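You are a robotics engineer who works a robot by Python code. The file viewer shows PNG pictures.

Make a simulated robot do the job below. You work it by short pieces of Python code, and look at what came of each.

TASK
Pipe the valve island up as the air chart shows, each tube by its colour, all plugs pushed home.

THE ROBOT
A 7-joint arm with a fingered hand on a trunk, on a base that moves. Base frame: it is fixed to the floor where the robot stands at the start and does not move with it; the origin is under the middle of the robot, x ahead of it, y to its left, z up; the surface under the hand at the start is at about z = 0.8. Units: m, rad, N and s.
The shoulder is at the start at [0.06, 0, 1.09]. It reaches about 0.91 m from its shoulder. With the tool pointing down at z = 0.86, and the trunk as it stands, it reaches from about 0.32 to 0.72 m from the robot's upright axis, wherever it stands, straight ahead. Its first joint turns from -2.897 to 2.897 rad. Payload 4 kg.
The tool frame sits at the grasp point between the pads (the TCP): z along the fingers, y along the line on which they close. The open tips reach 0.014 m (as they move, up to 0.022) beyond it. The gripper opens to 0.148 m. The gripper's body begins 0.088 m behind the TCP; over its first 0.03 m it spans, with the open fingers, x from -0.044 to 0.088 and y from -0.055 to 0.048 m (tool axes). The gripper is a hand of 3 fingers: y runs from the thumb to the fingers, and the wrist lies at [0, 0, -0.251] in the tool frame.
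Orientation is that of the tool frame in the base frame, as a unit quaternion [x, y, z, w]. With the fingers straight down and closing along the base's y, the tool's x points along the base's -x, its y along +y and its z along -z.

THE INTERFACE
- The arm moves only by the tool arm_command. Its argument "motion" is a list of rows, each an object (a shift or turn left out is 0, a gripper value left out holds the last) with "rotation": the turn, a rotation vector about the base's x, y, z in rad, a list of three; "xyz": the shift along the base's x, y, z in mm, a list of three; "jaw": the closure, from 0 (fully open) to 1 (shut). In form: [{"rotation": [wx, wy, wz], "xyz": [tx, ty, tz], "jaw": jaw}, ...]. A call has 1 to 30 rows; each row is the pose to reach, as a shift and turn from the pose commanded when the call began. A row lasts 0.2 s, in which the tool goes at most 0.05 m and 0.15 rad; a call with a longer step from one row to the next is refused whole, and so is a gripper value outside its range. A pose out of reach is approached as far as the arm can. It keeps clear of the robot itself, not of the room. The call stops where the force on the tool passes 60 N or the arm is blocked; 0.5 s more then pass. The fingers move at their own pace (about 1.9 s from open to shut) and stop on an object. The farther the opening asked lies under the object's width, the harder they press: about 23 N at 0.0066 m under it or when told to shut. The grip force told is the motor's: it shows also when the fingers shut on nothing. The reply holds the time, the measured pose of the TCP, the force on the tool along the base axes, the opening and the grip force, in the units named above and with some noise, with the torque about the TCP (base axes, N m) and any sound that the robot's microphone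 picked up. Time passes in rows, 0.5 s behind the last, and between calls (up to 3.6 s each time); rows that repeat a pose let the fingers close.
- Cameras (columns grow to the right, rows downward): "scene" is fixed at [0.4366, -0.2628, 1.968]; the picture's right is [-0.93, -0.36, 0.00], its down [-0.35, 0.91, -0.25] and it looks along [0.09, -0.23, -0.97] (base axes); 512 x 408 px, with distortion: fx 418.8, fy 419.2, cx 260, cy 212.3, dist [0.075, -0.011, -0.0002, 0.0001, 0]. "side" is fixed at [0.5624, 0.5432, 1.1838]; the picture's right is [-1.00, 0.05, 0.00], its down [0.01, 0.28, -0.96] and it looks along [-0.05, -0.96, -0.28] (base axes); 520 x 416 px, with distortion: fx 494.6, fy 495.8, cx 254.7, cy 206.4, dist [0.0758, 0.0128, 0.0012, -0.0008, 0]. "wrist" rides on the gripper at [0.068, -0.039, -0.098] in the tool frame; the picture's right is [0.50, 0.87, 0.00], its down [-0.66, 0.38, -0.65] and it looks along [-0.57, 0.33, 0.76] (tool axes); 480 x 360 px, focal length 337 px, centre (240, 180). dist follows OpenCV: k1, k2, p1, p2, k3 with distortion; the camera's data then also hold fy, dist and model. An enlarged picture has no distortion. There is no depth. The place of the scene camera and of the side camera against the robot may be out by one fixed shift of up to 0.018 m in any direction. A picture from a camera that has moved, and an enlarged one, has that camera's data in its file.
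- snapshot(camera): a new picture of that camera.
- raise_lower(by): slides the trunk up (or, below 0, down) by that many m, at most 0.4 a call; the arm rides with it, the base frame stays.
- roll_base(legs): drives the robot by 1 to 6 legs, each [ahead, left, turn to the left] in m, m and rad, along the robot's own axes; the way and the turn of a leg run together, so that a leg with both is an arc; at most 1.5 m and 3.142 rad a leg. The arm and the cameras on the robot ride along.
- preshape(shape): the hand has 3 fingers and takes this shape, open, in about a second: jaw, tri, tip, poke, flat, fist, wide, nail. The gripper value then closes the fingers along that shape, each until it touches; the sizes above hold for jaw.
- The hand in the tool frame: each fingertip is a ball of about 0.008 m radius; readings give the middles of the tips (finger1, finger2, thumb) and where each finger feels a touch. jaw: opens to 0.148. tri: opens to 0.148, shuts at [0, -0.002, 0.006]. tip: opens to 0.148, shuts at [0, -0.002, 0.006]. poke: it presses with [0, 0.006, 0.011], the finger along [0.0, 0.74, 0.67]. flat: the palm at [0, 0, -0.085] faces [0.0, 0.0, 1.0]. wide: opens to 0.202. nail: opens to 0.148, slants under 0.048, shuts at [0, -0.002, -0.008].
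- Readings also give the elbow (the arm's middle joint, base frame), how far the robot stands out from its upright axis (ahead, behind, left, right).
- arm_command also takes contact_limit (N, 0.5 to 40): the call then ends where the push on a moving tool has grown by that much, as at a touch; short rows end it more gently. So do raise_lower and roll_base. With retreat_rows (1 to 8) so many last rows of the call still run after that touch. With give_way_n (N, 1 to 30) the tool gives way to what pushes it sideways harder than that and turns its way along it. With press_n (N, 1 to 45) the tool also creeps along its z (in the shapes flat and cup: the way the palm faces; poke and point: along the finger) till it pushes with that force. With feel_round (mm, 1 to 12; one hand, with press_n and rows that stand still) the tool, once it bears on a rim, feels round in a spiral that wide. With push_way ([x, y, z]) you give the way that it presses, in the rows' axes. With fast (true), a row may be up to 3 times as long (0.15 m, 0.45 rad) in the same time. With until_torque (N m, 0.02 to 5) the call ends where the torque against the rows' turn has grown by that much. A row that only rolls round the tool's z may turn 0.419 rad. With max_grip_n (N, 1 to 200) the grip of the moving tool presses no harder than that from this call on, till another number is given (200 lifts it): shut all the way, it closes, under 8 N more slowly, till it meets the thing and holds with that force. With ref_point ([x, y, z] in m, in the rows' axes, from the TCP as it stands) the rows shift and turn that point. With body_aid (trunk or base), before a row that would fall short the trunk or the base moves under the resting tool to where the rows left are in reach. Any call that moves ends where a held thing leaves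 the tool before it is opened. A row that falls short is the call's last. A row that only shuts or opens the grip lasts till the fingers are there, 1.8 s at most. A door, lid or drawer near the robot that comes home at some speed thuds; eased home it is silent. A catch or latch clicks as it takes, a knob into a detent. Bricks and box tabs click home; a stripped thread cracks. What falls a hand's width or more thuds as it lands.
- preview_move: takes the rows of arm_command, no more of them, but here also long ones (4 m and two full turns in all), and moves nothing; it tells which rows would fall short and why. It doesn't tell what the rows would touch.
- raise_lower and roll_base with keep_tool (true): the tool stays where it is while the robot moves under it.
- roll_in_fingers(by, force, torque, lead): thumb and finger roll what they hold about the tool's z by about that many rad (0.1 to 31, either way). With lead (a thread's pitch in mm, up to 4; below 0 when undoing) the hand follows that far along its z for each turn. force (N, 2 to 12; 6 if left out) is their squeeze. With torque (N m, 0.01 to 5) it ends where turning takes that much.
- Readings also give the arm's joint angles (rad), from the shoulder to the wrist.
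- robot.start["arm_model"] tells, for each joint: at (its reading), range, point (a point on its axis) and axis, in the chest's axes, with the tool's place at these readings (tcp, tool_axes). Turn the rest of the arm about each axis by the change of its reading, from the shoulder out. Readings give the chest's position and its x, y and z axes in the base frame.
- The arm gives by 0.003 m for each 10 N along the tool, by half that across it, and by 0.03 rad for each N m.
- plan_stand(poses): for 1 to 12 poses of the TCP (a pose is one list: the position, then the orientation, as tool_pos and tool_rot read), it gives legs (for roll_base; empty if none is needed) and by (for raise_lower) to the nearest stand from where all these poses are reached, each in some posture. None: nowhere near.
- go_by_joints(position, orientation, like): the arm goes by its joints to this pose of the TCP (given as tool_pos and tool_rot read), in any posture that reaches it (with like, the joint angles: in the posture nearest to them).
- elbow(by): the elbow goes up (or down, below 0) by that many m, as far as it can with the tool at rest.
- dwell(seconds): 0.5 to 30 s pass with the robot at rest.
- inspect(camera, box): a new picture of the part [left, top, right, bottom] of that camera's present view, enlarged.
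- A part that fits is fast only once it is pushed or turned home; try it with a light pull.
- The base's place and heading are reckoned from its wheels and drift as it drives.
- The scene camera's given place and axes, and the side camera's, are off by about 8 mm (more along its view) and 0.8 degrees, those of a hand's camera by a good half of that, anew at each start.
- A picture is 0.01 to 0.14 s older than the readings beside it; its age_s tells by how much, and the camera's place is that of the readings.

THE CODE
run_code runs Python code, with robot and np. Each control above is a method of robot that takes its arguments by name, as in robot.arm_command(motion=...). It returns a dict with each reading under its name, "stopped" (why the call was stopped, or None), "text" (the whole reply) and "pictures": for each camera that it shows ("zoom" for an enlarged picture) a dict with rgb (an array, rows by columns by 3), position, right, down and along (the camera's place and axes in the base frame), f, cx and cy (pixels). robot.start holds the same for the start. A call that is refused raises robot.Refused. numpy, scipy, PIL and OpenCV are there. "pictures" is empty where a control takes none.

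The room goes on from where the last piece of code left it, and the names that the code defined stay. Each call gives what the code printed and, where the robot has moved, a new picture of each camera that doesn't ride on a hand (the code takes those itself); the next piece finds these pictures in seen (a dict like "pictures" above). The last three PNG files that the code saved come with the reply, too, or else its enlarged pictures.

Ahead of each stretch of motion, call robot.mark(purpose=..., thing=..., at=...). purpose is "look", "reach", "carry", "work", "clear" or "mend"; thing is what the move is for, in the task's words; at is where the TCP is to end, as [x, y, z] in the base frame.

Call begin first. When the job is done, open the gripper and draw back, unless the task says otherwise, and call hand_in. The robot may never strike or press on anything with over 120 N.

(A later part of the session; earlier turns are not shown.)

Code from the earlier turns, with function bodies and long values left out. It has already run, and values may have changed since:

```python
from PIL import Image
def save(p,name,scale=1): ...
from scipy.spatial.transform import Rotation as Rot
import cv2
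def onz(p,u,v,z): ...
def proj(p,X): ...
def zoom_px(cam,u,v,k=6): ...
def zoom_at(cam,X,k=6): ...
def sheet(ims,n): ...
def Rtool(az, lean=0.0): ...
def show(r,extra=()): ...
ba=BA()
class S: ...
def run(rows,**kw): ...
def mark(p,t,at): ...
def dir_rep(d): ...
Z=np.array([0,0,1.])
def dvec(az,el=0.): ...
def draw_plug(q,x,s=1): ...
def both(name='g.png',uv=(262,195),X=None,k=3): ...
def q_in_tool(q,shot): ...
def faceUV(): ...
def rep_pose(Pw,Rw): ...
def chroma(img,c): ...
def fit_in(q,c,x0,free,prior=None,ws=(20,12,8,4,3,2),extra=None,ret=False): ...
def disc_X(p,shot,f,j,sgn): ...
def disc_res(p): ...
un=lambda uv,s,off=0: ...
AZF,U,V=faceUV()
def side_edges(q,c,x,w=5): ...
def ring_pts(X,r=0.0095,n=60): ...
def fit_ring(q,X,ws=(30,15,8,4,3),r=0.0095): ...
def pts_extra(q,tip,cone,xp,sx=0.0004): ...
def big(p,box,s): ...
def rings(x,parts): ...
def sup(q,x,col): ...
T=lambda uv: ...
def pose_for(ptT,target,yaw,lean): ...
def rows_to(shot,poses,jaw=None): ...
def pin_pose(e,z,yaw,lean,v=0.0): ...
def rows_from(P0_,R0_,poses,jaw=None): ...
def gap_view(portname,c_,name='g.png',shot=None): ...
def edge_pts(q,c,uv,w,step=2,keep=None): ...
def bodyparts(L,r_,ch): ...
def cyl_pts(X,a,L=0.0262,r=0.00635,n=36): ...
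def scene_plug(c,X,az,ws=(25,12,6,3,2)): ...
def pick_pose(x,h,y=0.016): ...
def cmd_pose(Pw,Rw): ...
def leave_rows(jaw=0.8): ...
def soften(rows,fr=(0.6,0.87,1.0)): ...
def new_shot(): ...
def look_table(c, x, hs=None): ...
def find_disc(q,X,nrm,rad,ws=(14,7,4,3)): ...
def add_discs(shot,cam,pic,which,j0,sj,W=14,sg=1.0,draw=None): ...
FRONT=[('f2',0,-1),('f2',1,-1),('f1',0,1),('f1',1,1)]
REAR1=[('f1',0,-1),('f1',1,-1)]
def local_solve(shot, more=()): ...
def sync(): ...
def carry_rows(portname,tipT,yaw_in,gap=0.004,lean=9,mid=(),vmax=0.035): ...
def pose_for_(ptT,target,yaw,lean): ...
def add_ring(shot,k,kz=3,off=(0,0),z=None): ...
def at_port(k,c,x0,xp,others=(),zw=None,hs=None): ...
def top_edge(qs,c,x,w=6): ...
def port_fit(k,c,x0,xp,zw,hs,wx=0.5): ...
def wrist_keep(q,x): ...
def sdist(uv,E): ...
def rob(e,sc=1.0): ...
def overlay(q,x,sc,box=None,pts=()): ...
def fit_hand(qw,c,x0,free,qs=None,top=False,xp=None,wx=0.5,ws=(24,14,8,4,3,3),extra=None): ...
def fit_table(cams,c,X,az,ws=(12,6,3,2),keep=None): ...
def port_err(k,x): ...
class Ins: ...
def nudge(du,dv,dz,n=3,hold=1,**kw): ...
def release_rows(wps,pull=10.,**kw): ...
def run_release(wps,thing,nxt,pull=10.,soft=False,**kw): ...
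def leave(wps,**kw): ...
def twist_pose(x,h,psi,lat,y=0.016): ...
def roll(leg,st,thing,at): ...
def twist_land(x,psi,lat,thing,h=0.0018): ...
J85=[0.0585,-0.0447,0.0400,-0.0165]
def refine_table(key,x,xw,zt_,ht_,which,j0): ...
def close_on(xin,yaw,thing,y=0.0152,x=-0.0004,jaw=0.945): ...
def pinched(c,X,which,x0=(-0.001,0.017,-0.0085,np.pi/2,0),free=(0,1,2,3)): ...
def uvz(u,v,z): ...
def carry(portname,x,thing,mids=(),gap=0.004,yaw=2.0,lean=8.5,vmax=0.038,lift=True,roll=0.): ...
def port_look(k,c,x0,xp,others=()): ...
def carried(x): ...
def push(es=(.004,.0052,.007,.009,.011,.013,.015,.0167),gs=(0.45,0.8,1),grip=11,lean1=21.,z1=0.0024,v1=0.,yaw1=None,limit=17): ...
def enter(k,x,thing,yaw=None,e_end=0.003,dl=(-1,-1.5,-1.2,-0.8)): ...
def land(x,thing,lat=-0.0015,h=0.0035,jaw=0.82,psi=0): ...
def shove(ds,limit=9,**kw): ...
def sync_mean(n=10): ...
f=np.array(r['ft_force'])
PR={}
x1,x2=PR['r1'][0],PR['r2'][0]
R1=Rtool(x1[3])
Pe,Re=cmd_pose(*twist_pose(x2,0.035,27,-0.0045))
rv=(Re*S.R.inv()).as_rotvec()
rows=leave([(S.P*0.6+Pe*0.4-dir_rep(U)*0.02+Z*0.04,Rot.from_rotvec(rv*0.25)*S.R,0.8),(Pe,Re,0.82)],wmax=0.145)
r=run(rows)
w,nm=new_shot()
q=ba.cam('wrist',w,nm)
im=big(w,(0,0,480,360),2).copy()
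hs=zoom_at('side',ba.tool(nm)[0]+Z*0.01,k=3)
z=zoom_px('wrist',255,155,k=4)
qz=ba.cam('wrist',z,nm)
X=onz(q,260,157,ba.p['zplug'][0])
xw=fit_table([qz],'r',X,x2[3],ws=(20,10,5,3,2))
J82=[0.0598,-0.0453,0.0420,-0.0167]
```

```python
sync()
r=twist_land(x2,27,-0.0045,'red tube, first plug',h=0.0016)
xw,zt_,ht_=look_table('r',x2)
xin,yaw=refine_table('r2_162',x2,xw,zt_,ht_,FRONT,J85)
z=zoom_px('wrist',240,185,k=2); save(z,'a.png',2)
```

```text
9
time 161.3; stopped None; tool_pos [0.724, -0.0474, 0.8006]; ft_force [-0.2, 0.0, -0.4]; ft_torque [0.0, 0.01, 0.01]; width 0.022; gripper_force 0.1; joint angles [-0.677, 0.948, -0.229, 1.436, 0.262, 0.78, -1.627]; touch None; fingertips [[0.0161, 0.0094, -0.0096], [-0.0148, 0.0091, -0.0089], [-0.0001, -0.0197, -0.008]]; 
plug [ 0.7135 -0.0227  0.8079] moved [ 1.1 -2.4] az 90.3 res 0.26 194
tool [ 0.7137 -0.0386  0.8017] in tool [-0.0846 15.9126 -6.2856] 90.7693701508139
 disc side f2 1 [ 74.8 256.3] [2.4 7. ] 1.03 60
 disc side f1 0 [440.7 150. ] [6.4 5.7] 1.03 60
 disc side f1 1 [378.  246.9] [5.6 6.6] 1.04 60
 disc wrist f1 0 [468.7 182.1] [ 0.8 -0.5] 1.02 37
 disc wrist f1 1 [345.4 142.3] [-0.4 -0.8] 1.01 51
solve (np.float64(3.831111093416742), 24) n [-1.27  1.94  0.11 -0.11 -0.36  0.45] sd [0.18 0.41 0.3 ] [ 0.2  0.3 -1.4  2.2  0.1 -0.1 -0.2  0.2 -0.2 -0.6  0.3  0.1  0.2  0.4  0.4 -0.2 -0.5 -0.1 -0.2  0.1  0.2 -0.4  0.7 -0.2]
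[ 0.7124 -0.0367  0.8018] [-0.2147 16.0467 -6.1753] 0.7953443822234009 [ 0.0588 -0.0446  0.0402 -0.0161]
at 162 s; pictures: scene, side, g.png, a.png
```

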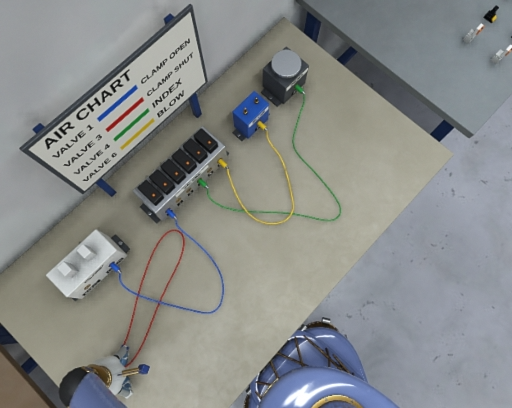

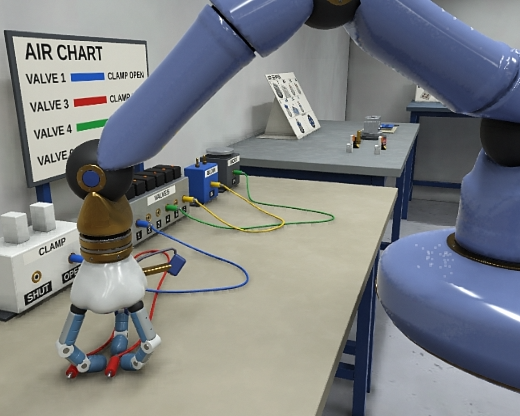

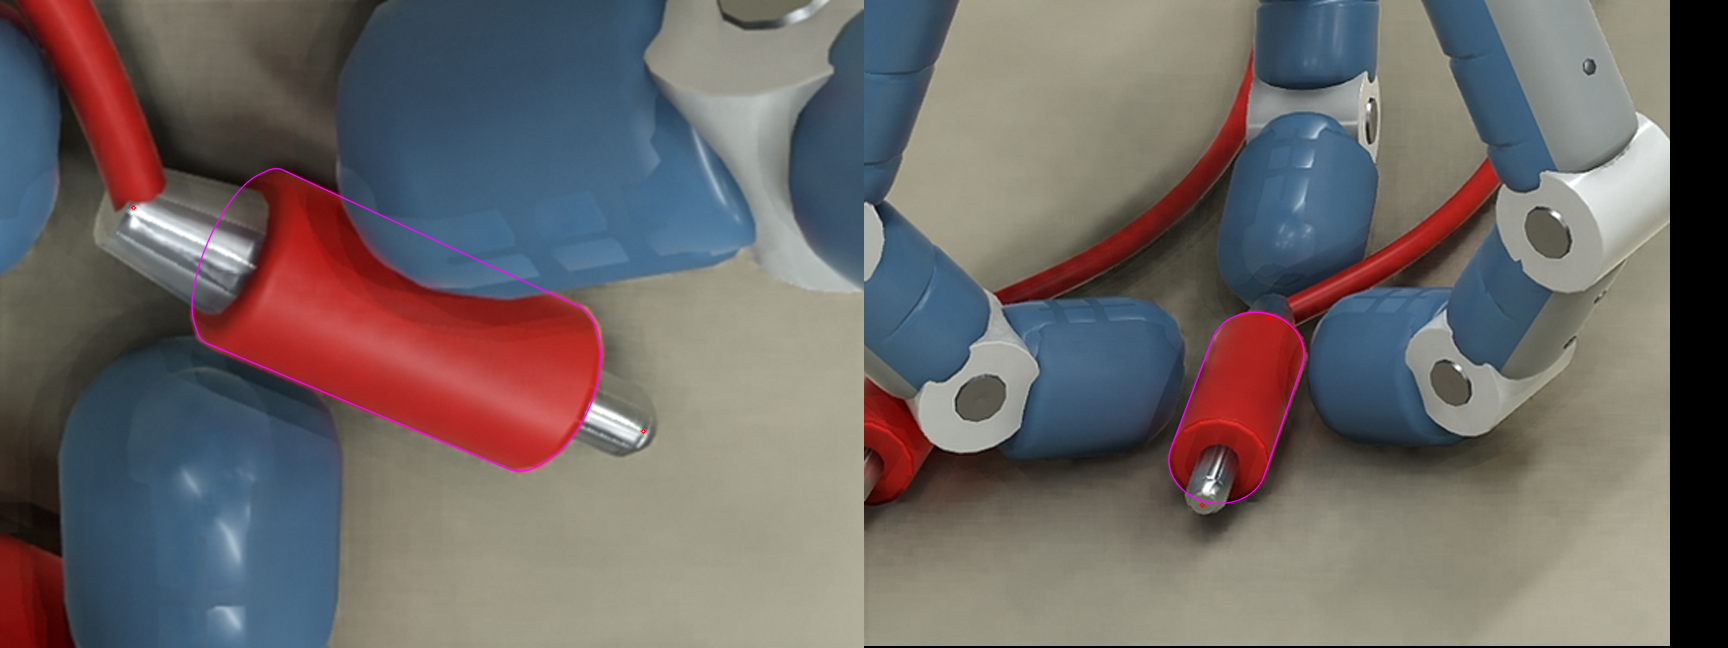

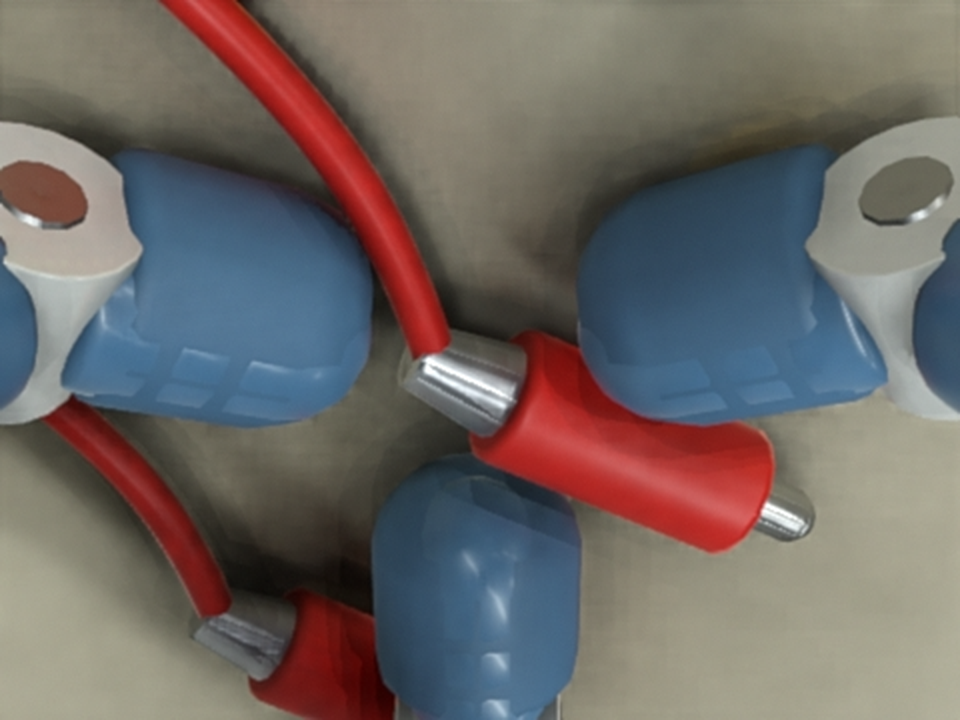

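```python
r=close_on(xin,0.,'red tube, first plug')
xJ=pinched('r',x2[:3]+Z*0.015,FRONT,free=(0,1,2,3)); sync(); print(S.P,r['tool_pos'])
```

```text
time 163.1; stopped None; tool_pos [0.7233, -0.0457, 0.7992]; ft_force [0.6, -0.1, 2.2]; ft_torque [0.02, -0.01, 0.0]; width 0.0133; gripper_force 3.5; joint angles [-0.677, 0.951, -0.225, 1.436, 0.262, 0.775, -1.625]; fingertips [[0.0124, 0.0072, -0.009], [-0.0132, 0.0067, -0.0094], [0.0007, -0.0128, -0.0089]]; touch [[0.0078, 0.0079, -0.0064], [-0.0087, 0.0075, -0.0066], [-0.0003, -0.0124, -0.0015]]; mean force [0.14, -0.03, 4.14]; 
 disc side f2 1 [ 96.3 265.7] [0.1 9.1] 1.03 60
 disc side f1 0 [429.6 166.1] [3.5 8.3] 1.04 60
 disc side f1 1 [362.5 257.2] [3.  8.6] 1.04 60
 disc wrist f1 0 [447.9 183.9] [-0.8  0.3] 1.03 50
 disc wrist f1 1 [329.7 147.8] [-1.5  0.1] 1.02 50
solve (np.float64(4.829303454332797), 20) n [-0.56  1.12 -1.09 -0.16 -0.49  0.61] sd [0.28 0.92 0.62] [-0.6  1.2 -1.2 -0.1 -0.2  0.3 -0.   0.1  0.2  0.2  1.1 -0.3 -1.  -0.1 -0.2  0.1  0.5 -0.6  1.9 -0.7]
[ 0.7127 -0.037   0.7984] bench plug z in tool -0.009542394434061352
in hand [-1.07 18.31 -8.5 ] [91.4  0. ] res 0.19 [137] tip [-1.62 40.31 -8.5 ] pinch [-0.85  9.32 -8.5 ]
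in hand [-0.69 18.07 -8.79] [91.5  0. ] res 0.51 [139, 252] tip [-1.28 40.07 -8.79] pinch [-0.45  9.08 -8.79]
[ 0.7214 -0.045   0.7984] [0.7233, -0.0457, 0.7992]
at 163 s; pictures: scene, side, g.png
```

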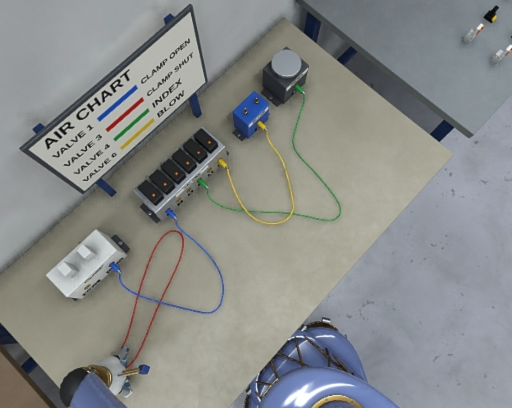

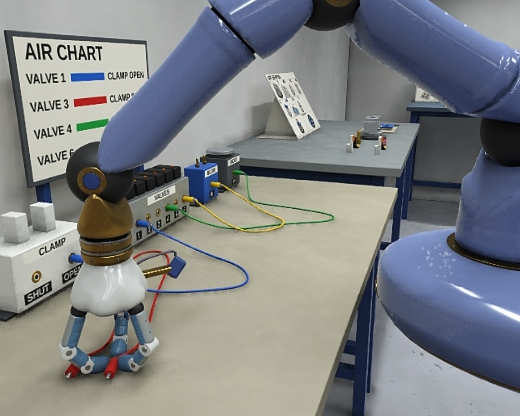

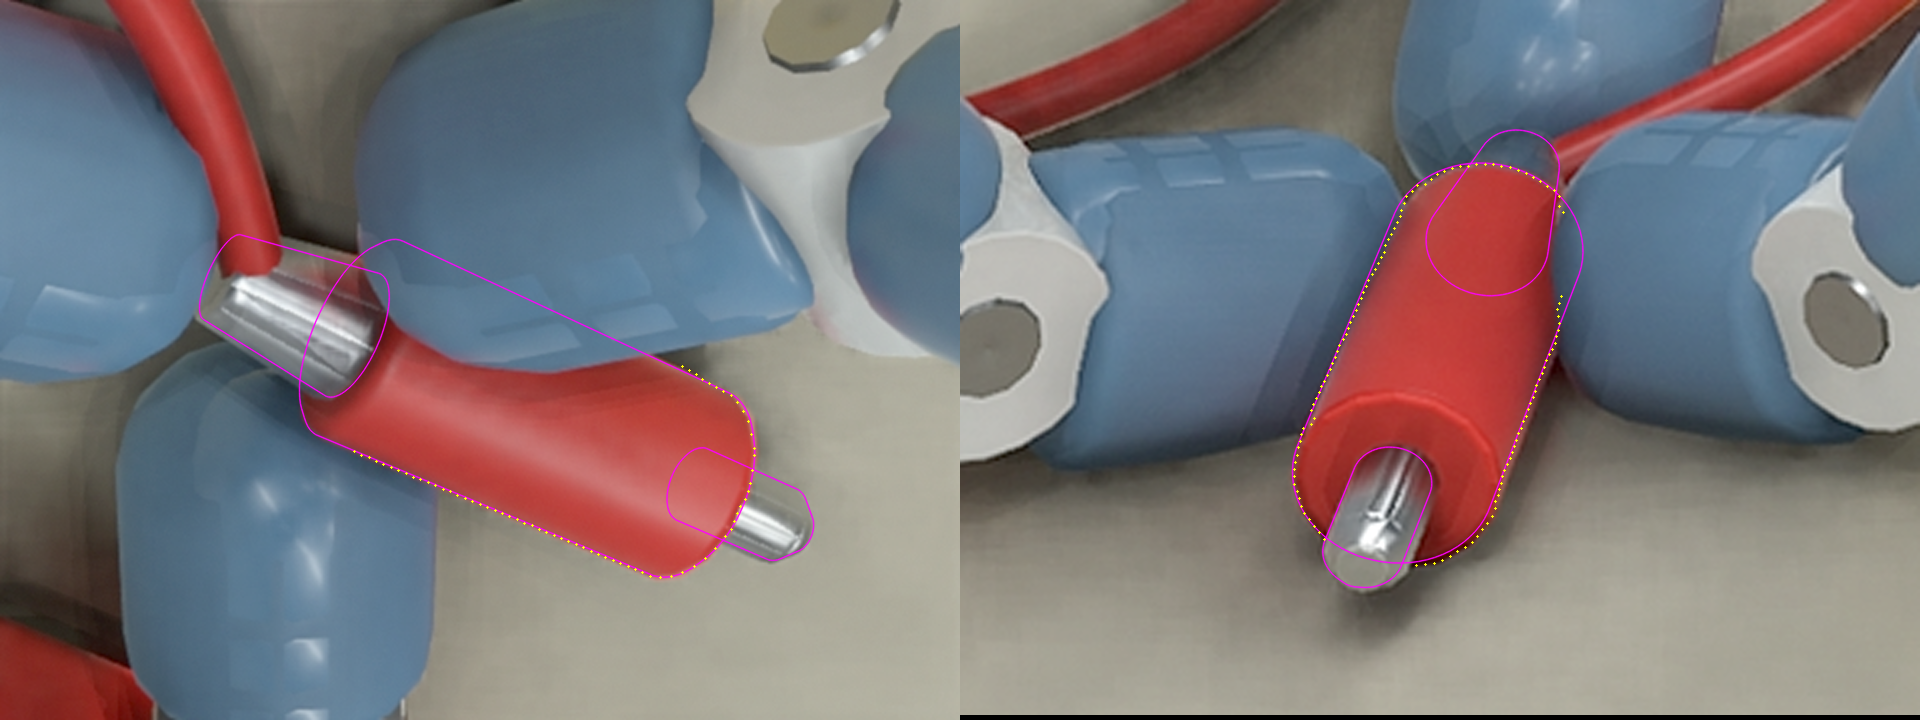

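```python
ROLL=0.
def rolled():
    Q=Rot.from_rotvec(U*np.radians(ROLL)); return Q,Q.apply(V),Q.apply(Z)
def pose_for_(ptT,target,yaw,lean):
    Rw=rolled()[0]*Rtool(AZF+np.radians(yaw),np.radians(lean)); return target-Rw.apply(ptT),Rw
def enter(k,x,thing,yaw=None,e_end=0.003,dl=(-1,-1.5,-1.2,-0.8)):
    _,VR,ZR=rolled()
    Ins.k=k; Ins.port=ba.pt(k); a=dvec(x[3],x[4]); Ins.tip=x[:3]+0.022*a; Ins.pin=x[:3]-0.010*a; Ins.thing=thing
    Pt,Rt=ba.tool(S.shot); yv=Rt.apply([0,1,0]); Ins.yaw=np.degrees(x[3])-90 if yaw is None else yaw; lean=np.degrees(np.arcsin(yv@ZR))
    u0=(Pt+Rt.apply(Ins.tip)-Ins.port)@U
    us=[min(u0+0.002,-0.0024),-0.0008,0.0012,e_end]
    ps=[pose_for_(Ins.tip,Ins.port+U*u+Z*0.0001,Ins.yaw,lean+dl[i]) for i,u in enumerate(us)]
    rows=rows_from(Pt,Rt,ps); print(np.round([q_['xyz'] for q_ in rows],1).tolist()); Ins.P,Ins.R=ps[-1]; Ins.lean=lean+dl[-1]
    mark('work',thing,S.P+np.array(rows[-1]['xyz'])/1000)
    r=run(rows,contact_limit=4); show(r,['touch']); f=np.array(r['ft_force']); print('F',np.round([f@dir_rep(U),f@dir_rep(V),f[2]],1))
    w,nm=new_shot(); z=zoom_px('wrist',312,222,k=5); z2=zoom_px('wrist',265,225,k=2)
    Image.fromarray(sheet([big(z,(0,0,480,360),2),big(z2,(0,0,480,360),2)],2)).save('g.png'); return r
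def push(es=(.0037,.005,.007,.009,.011,.013,.015,.0165),gs=(0.45,0.8,1),grip=11,lean1=21.,z1=0.0028,v1=0.,yaw1=None,limit=15):
    _,VR,ZR=rolled()
    o=(Ins.P+Ins.R.apply(Ins.pin)-Ins.port)@np.c_[U,VR,ZR]; e0=o[0]+0.032; ps=[]; yaw1=Ins.yaw if yaw1 is None else yaw1
    for i,e in enumerate(es):
        f=max(0,(e-e0)/(es[-1]-e0)); g=gs[i] if i<len(gs) else 1
        ps.append(pose_for_(Ins.pin,Ins.port+U*(e-0.032)+VR*(o[1]*(1-g)+v1*g)+ZR*(o[2]*(1-g)+z1*g*(0.6+0.4*f)),Ins.yaw*(1-g)+yaw1*g,Ins.lean+(lean1-Ins.lean)*f**0.9))
    rows=rows_from(Ins.P,Ins.R,ps,jaw=1.0); print(np.round(o*1000,1),np.round([q_['xyz'] for q_ in rows],1).tolist())
    mark('work',Ins.thing,S.P+np.array(rows[-1]['xyz'])/1000)
    r=run(rows,contact_limit=limit,max_grip_n=grip); Ins.P,Ins.R=ps[-1]; Ins.lean=lean1; Ins.yaw=yaw1; show(r,['fingertips','touch']); print([l for l in r['text'].split('\n') if 'heard' in l])
    gap_view(Ins.k,None); return r
ROLL=-15.
P_,R_=pose_for_(np.array([0,0.04,-0.008]),ba.pt('v3'),2,8.5); print('finger 2 joint',(P_+R_.apply([-0.029,0.0175,-0.0147])-ba.pt('v4'))@np.c_[U,V,Z]*1000)
xc=xJ.copy(); xc[:3]+=[-0.0003,0,0.001]; xc[3]+=0.03; xc[4]=0.08
r=carry('v3',xc,'red tube plug to valve 3',mids=[(uvz(0.66,0.13,0.875),0.32),(uvz(0.70,-0.13,0.88),0.85)],gap=0.006,yaw=3.0,lift=False)
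if not r['stopped']: xa,xb=port_look('v3','r',xc,-0.0003,())
```

```text
finger 2 joint [-22.2169  12.0402  10.8994]
23 every row is in reach
time 164.0; stopped stopped in row 3: the held thing left the tool; the commanded pose is now the measured one; tool_pos [0.7238, -0.046, 0.8067]; ft_force [0.2, -1.6, -0.3]; ft_torque [-0.02, -0.02, 0.03]; width 0.013; gripper_force 3.2; joint angles [-0.679, 0.937, -0.225, 1.44, 0.255, 0.787, -1.6]; fingertips [[0.0119, 0.0076, -0.0087], [-0.0124, 0.0069, -0.0076], [0.0007, -0.0128, -0.0089]]; touch [[0.006, 0.0064, -0.0085], [-0.0065, 0.0073, -0.0067], None];
at 164 s; pictures: scene, side
```

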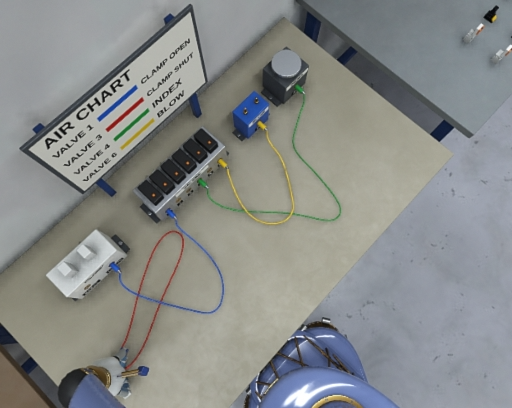

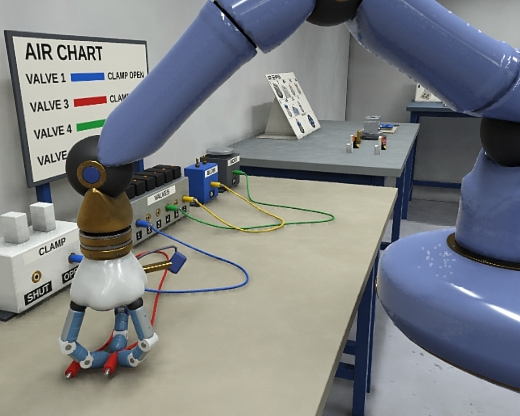

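```python
xJ=pinched('r',x2[:3]+Z*0.02,FRONT,x0=xJ,free=(0,1,2,3,4)); sync()
```

```text
disc side f2 1 [ 91.8 258.6] [0.4 3.8] 1.02 60
 disc side f1 0 [423.3 161.6] [2.5 3.2] 1.03 60
 disc side f1 1 [357.1 253. ] [2.2 3.2] 1.03 60
 disc wrist f1 0 [447.2 184. ] [-1.5  0.3] 1.02 53
 disc wrist f1 1 [329.3 147.6] [-2.  -0.1] 1.01 53
solve (np.float64(3.3949088296966323), 20) n [-0.43  0.54 -0.28 -0.04 -0.42  0.63] sd [0.25 0.78 0.53] [-0.5  0.6 -0.3 -0.  -0.2  0.3 -0.1  0.1  0.   0.2  1.  -0.3 -0.9 -0.1 -0.1  0.2  0.5 -0.5  2.  -0.3]
[ 0.7125 -0.0358  0.806 ] bench plug z in tool -0.0019546148696318877
in hand [-0.13 17.25 -8.79] [90.2  0. ] res 0.22 [141] tip [-0.19 39.25 -8.79] pinch [-0.1   8.25 -8.79]
in hand [-0.76 18.18 -7.98] [92.   1.9] res 0.35 [135, 254] tip [-1.54 40.16 -7.27] pinch [-0.45  9.19 -8.28]
at 169 s; pictures: g.png
```

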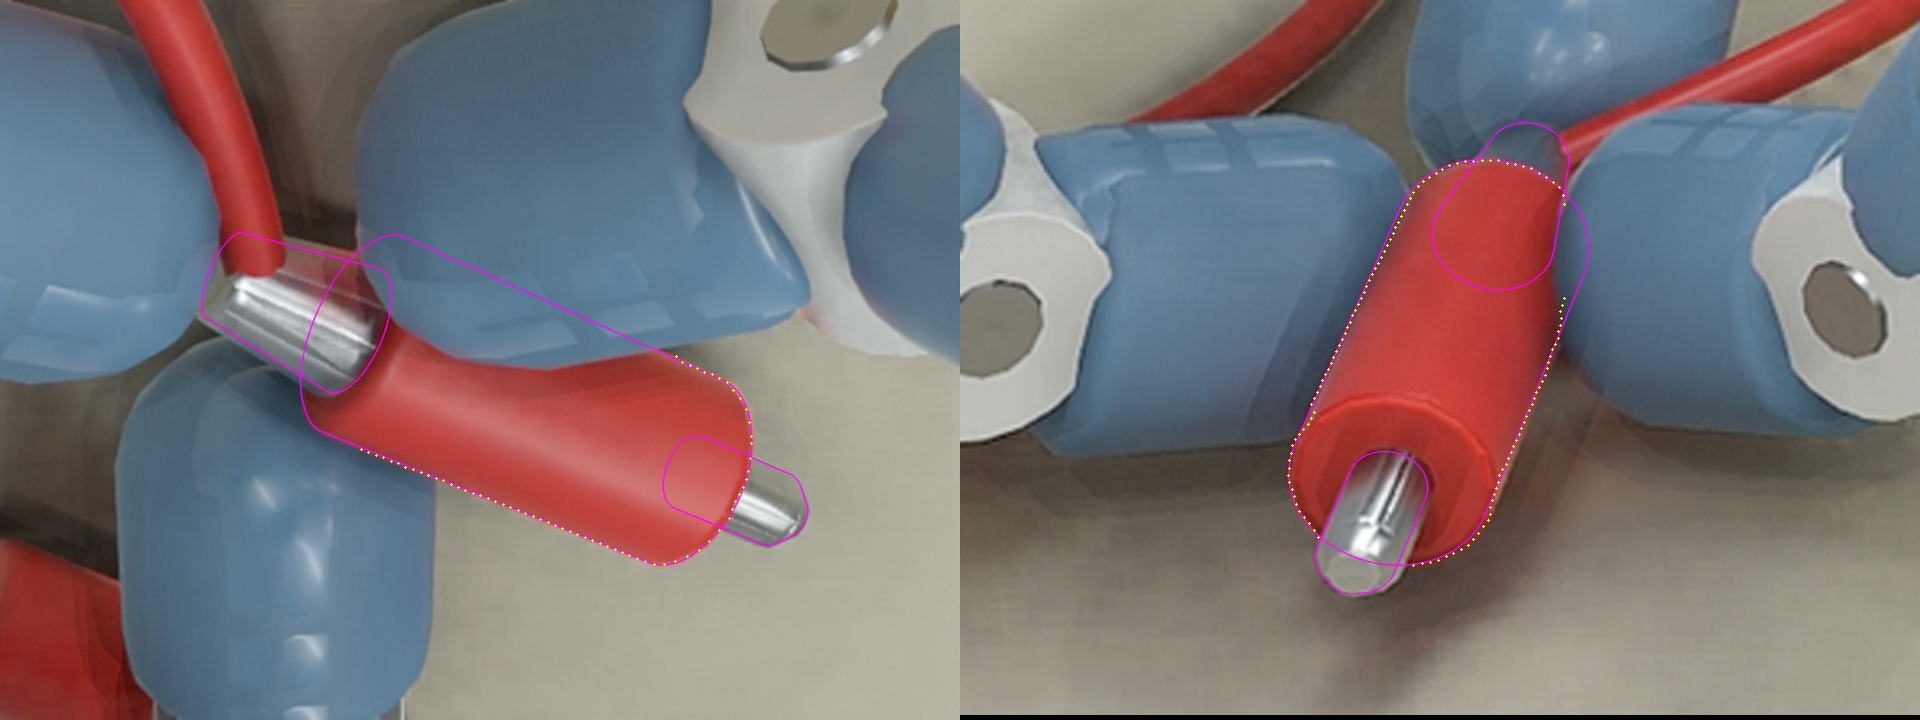

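```python
ROLL=-18.
xc=xJ.copy(); xc[:3]+=[-0.0002,0,0.0005]; xc[3]+=0.015; xc[4]=0.07
r=carry('v3',xc,'red tube plug to valve 3',mids=[(uvz(0.66,0.13,0.875),0.32),(uvz(0.70,-0.13,0.88),0.85)],gap=0.006,yaw=3.0,lift=False)
if not r['stopped']: xa,xb=port_look('v3','r',xc,-0.0003,())
```

```text
23 every row is in reach
time 178.2; stopped None; tool_pos [0.6921, -0.5272, 0.8401]; ft_force [0.0, 0.7, 0.0]; ft_torque [0.01, 0.02, -0.08]; width 0.0127; gripper_force 3.4; joint angles [-0.195, 1.19, -0.782, 1.096, 0.574, 0.864, -0.511]; fingertips [[0.0124, 0.0061, -0.0089], [-0.0128, 0.0064, -0.0073], [0.0007, -0.0128, -0.0089]]; touch [[0.0058, 0.0064, -0.0078], [-0.006, 0.0076, -0.0071], None]; 
 disc side f1 0 [195.5 229.5] [ 6.7 -1.1] 1.03 57
 disc side f1 1 [247.4 269. ] [ 6.9 -0.8] 1.03 53
 disc wrist f1 0 [446.7 183.6] [-2. -0.] 1.02 58
 disc wrist f1 1 [328.8 147.4] [-2.4 -0.3] 1.02 57
solve (np.float64(0.7500678212862759), 18) n [-1.91 -0.39  0.27  0.02 -0.22  0.37] sd [0.44 1.9  0.71] [-1.  -0.2  0.1  0.  -0.1  0.1 -0.3  0.2 -0.5  0.4 -0.2 -0.   0.   0.1 -0.   0.   0.2  0.2]
 ring v3 [-6.8  2.1] 0.988 80
solve (np.float64(1.6607399753289034), 20) n [-2.04  1.77  0.84  0.63 -0.29  2.34] sd [0.45 1.12 0.46] [ 0.2 -0.1 -1.   0.9  0.4  0.2 -0.1  0.6 -0.3  0.1 -0.5  0.3 -0.5  0.1 -0.2  0.2 -0.1  0.2  0.1  0.4]
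in hand [-0.97 18.36 -7.49] [94.5  6.2] res 0.27 [130] tip [-2.69 40.16 -5.11] pinch [-0.27  9.44 -8.46]
   port - tip [ 4.2 -1.   0.6] yaw,pitch [-0.8  2.5]
in hand [-1.03 18.59 -7.42] [95.5  7.5] res 0.34 [130, 65] tip [-3.12 40.3  -4.54] pinch [-0.18  9.7  -8.59]
   port - tip [ 3.9 -0.5  1. ] yaw,pitch [-2.1  1.5]
at 178 s; pictures: scene, side, wF.png, g.png
```

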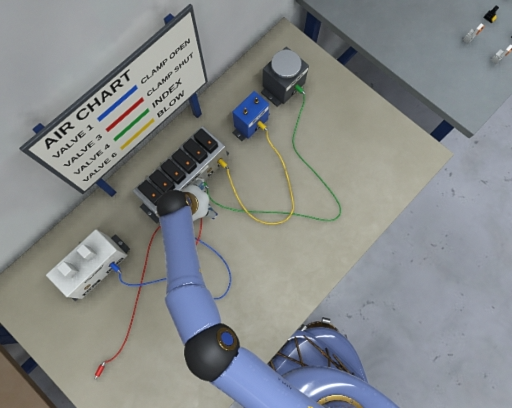

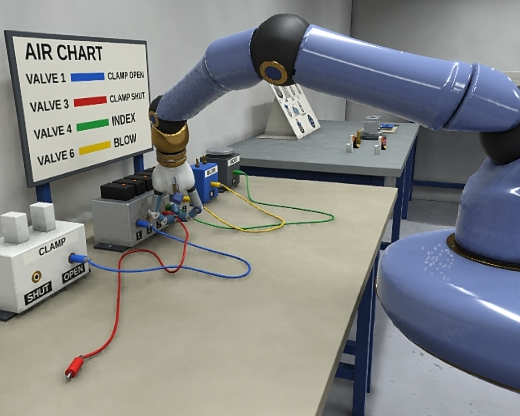

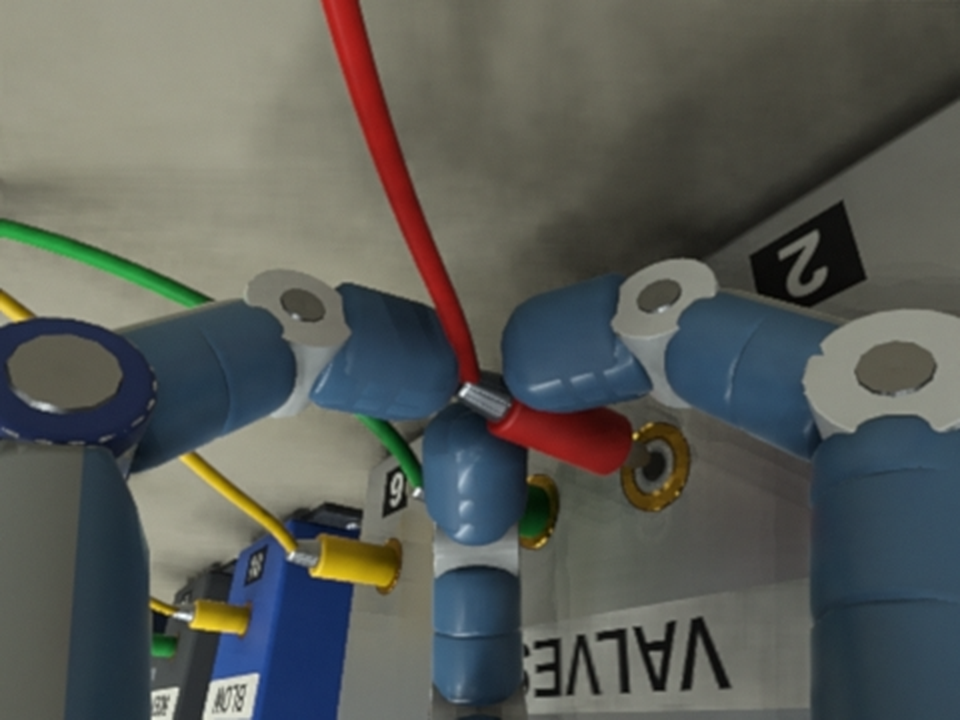

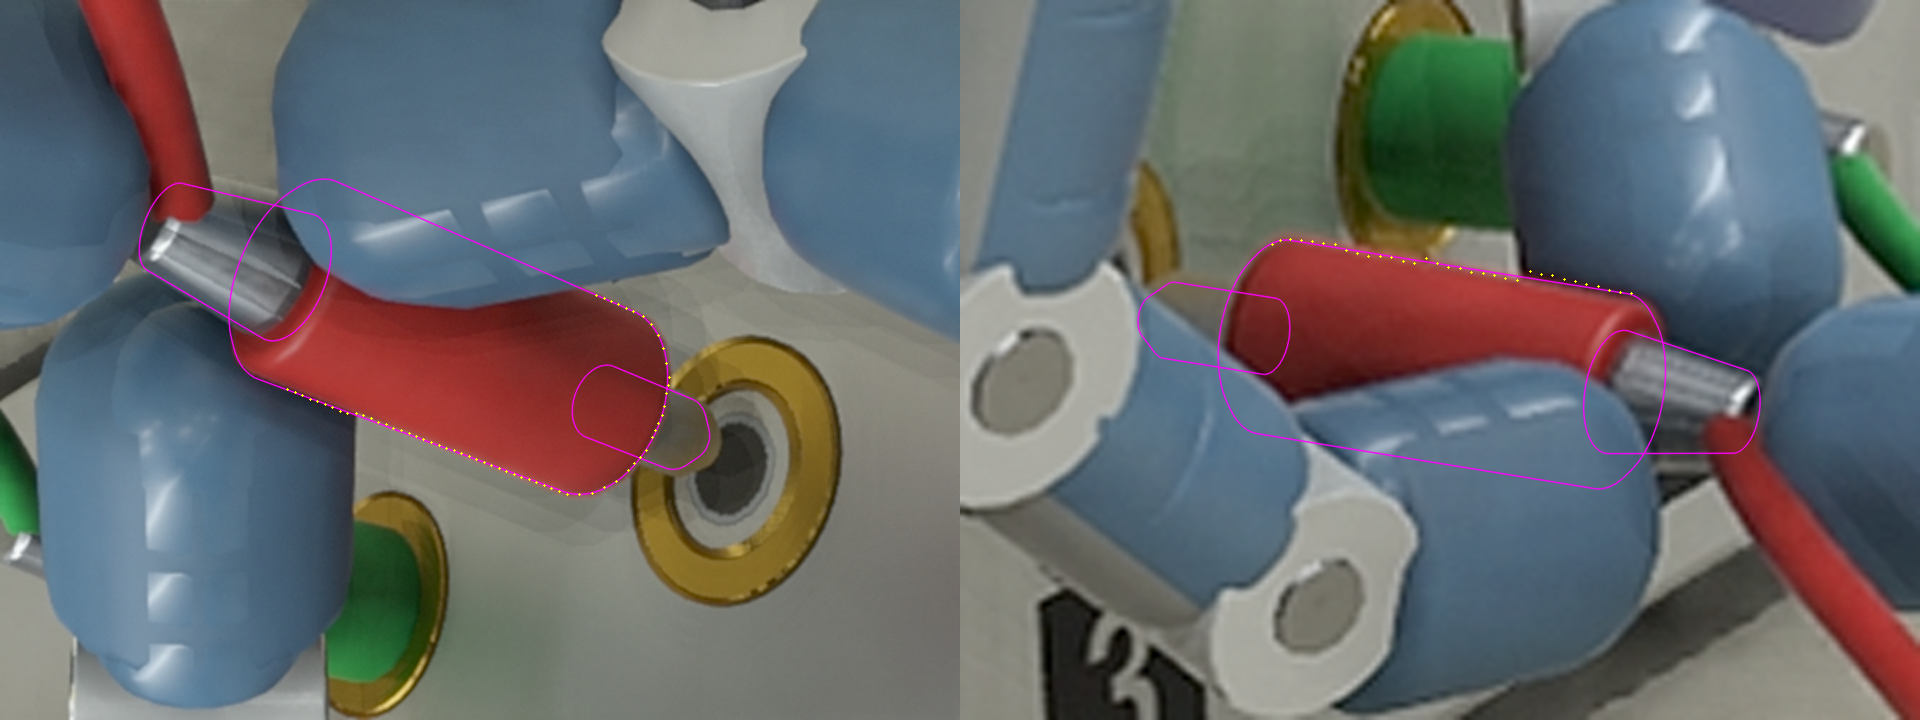

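```python
x=0.75*xa+0.25*xb
r=enter('v3',x,'red tube plug into valve 3',yaw=4.0,dl=(0,0,0.2,0.4),e_end=0.0035)
```

```text
[[1.0, -2.1, 1.0], [2.4, -2.7, 1.0], [4.3, -3.6, 0.9], [6.4, -4.5, 0.7]]
time 179.3; stopped None; tool_pos [0.6978, -0.5309, 0.8431]; ft_force [-1.7, 1.6, -0.7]; ft_torque [0.0, 0.02, 0.02]; width 0.0127; gripper_force 3.5; joint angles [-0.178, 1.203, -0.777, 1.052, 0.569, 0.88, -0.518]; touch [[0.0058, 0.0053, -0.008], [-0.0065, 0.0062, -0.0064], None]; 
F [-2.2  0.8 -0.7]
at 179 s; pictures: scene, side, g.png
```

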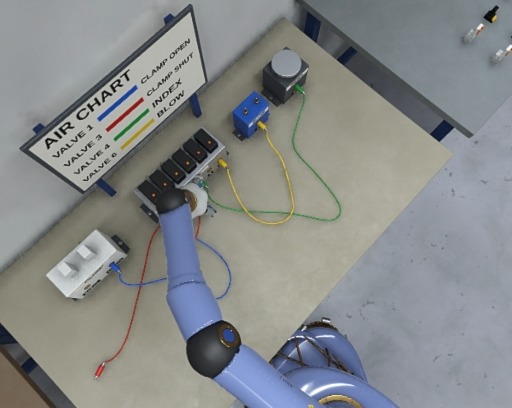

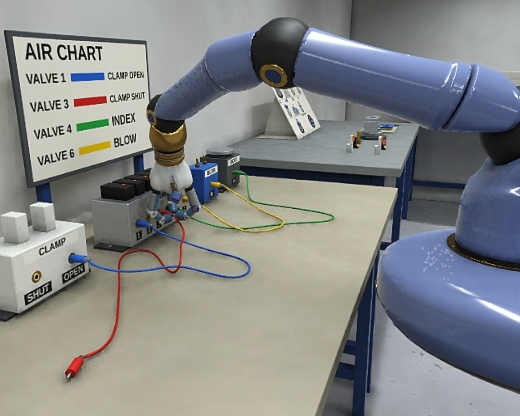

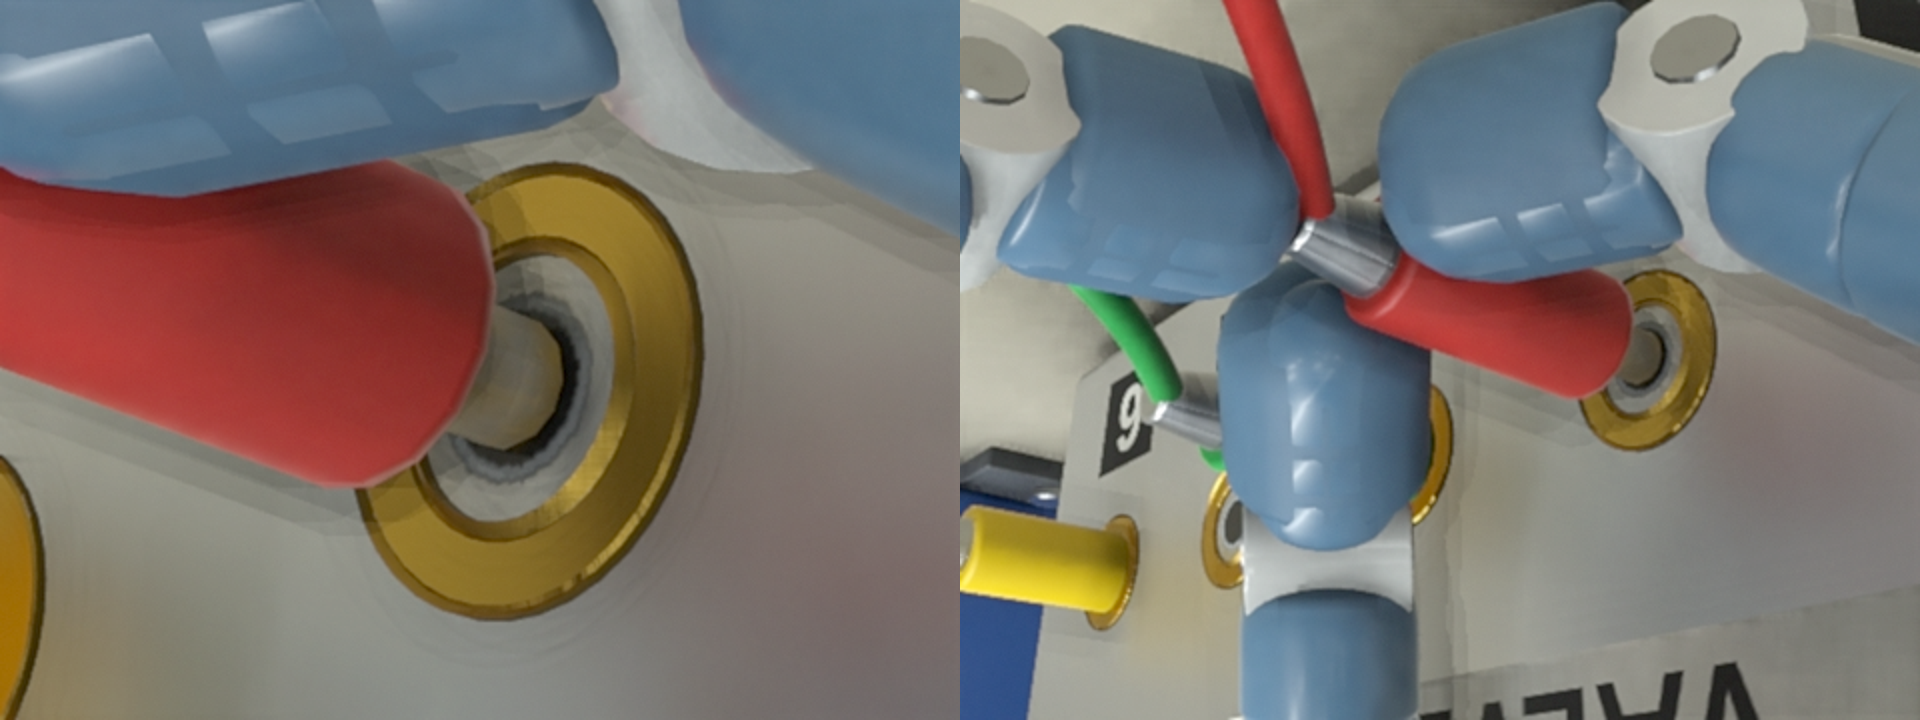

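```python
r=push(limit=15,z1=0.0023,es=(.005,.0065,.008,.010,.012,.014,.016,.0175))
```

```text
[-28.5   0.4  -1.1] [[1.7, -0.5, 1.0], [3.3, -1.1, 1.8], [5.0, -1.7, 2.3], [7.1, -2.6, 2.2], [9.2, -3.5, 2.2], [11.4, -4.4, 2.1], [13.5, -5.3, 2.1], [15.1, -5.9, 2.1]]
time 181.3; stopped None; tool_pos [0.709, -0.5365, 0.8438]; ft_force [-12.9, 5.0, -3.4]; ft_torque [-0.04, -0.01, 0.03]; width 0.0114; gripper_force 11.3; joint angles [-0.169, 1.079, -0.651, 1.299, 0.663, 0.527, -0.707]; fingertips [[0.0119, 0.0024, -0.0084], [-0.0124, 0.0038, -0.0089], [-0.0001, -0.0116, -0.0101]]; touch [[0.0062, 0.004, -0.0059], [-0.0062, 0.0031, -0.0045], [0.0006, -0.0073, -0.008]]; 
['heard: snap']
ring [  1.4 -15.2] 1.041
at 181 s; pictures: scene, side, g.png
```

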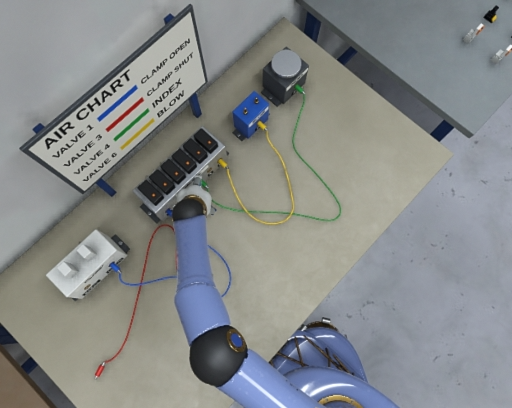

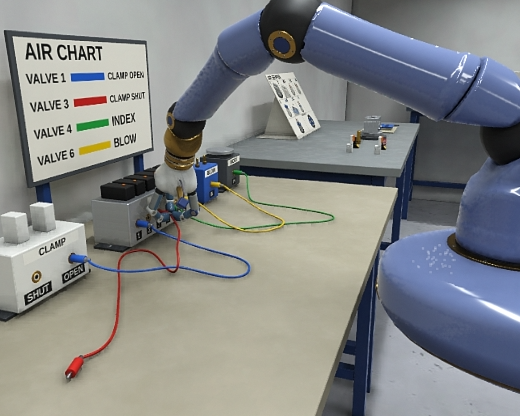

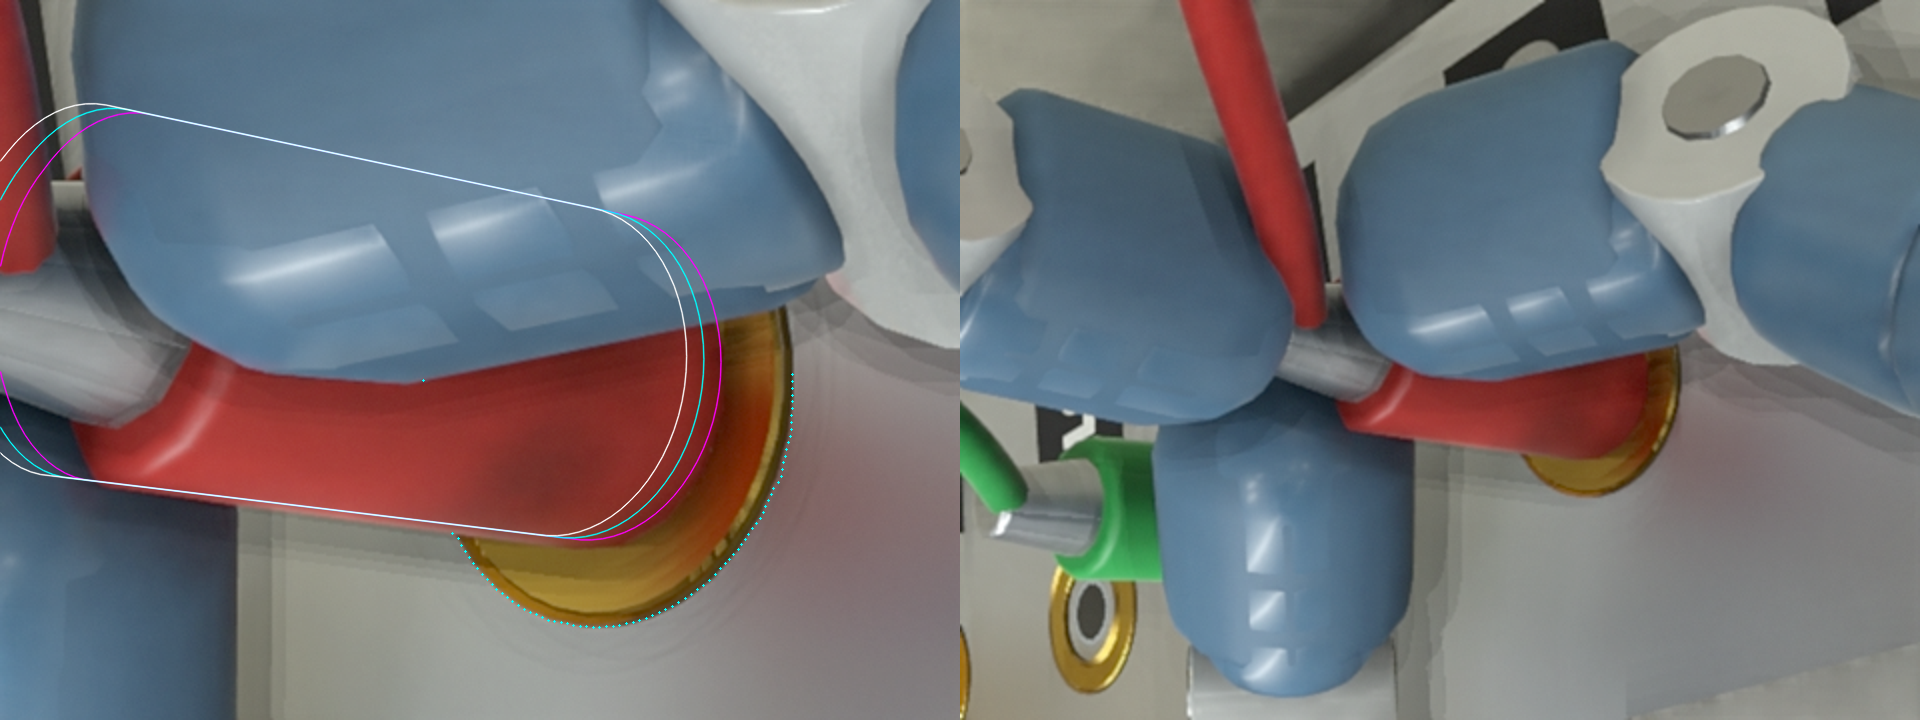

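```python
r=run_release([],'red tube plug in valve 3',None,pull=8.5)
f=np.array(r['ft_force']); print('F',f@dir_rep(U))
X=x1[:3]+[0.006,0,0]
qs=ba.cam('side',zoom_at('side',X,k=4)); q=ba.cam('scene',zoom_at('scene',X)); x=fit_table([q],'r',X,np.radians(88),ws=(20,10,5,3,2)); x=fit_table([q,qs],'r',x[:3],x[3],ws=(6,3,2)); x1=x
Image.fromarray(sheet([draw_plug(q,x1,1.8),draw_plug(qs,x1,1.8)],2)).save('g.png')
z=zoom_px('side',160,235,k=3); save(z,'a.png',2)
```

```text
time 182.1; stopped None; tool_pos [0.7056, -0.534, 0.8426]; ft_force [-3.3, -0.4, -0.7]; ft_torque [-0.03, -0.04, -0.02]; width 0.0081; gripper_force 7.5; joint angles [-0.169, 1.056, -0.639, 1.339, 0.667, 0.497, -0.726]; touch [[0.0065, 0.0072, -0.0071], [-0.0044, 0.0038, -0.0061], [-0.0016, -0.0029, -0.0095]]; 
ring [ 14.8 -21.9] 1.062
F -2.8804678408830644
plug [ 0.7588 -0.0217  0.8079] moved [ 0.  -1.9] az 85.4 res 0.25 145
plug [ 0.7589 -0.0218  0.8079] moved [ 0.1 -0.1] az 85.5 res 0.21 279
at 182 s; pictures: scene, side, gap.png, g.png, a.png
```

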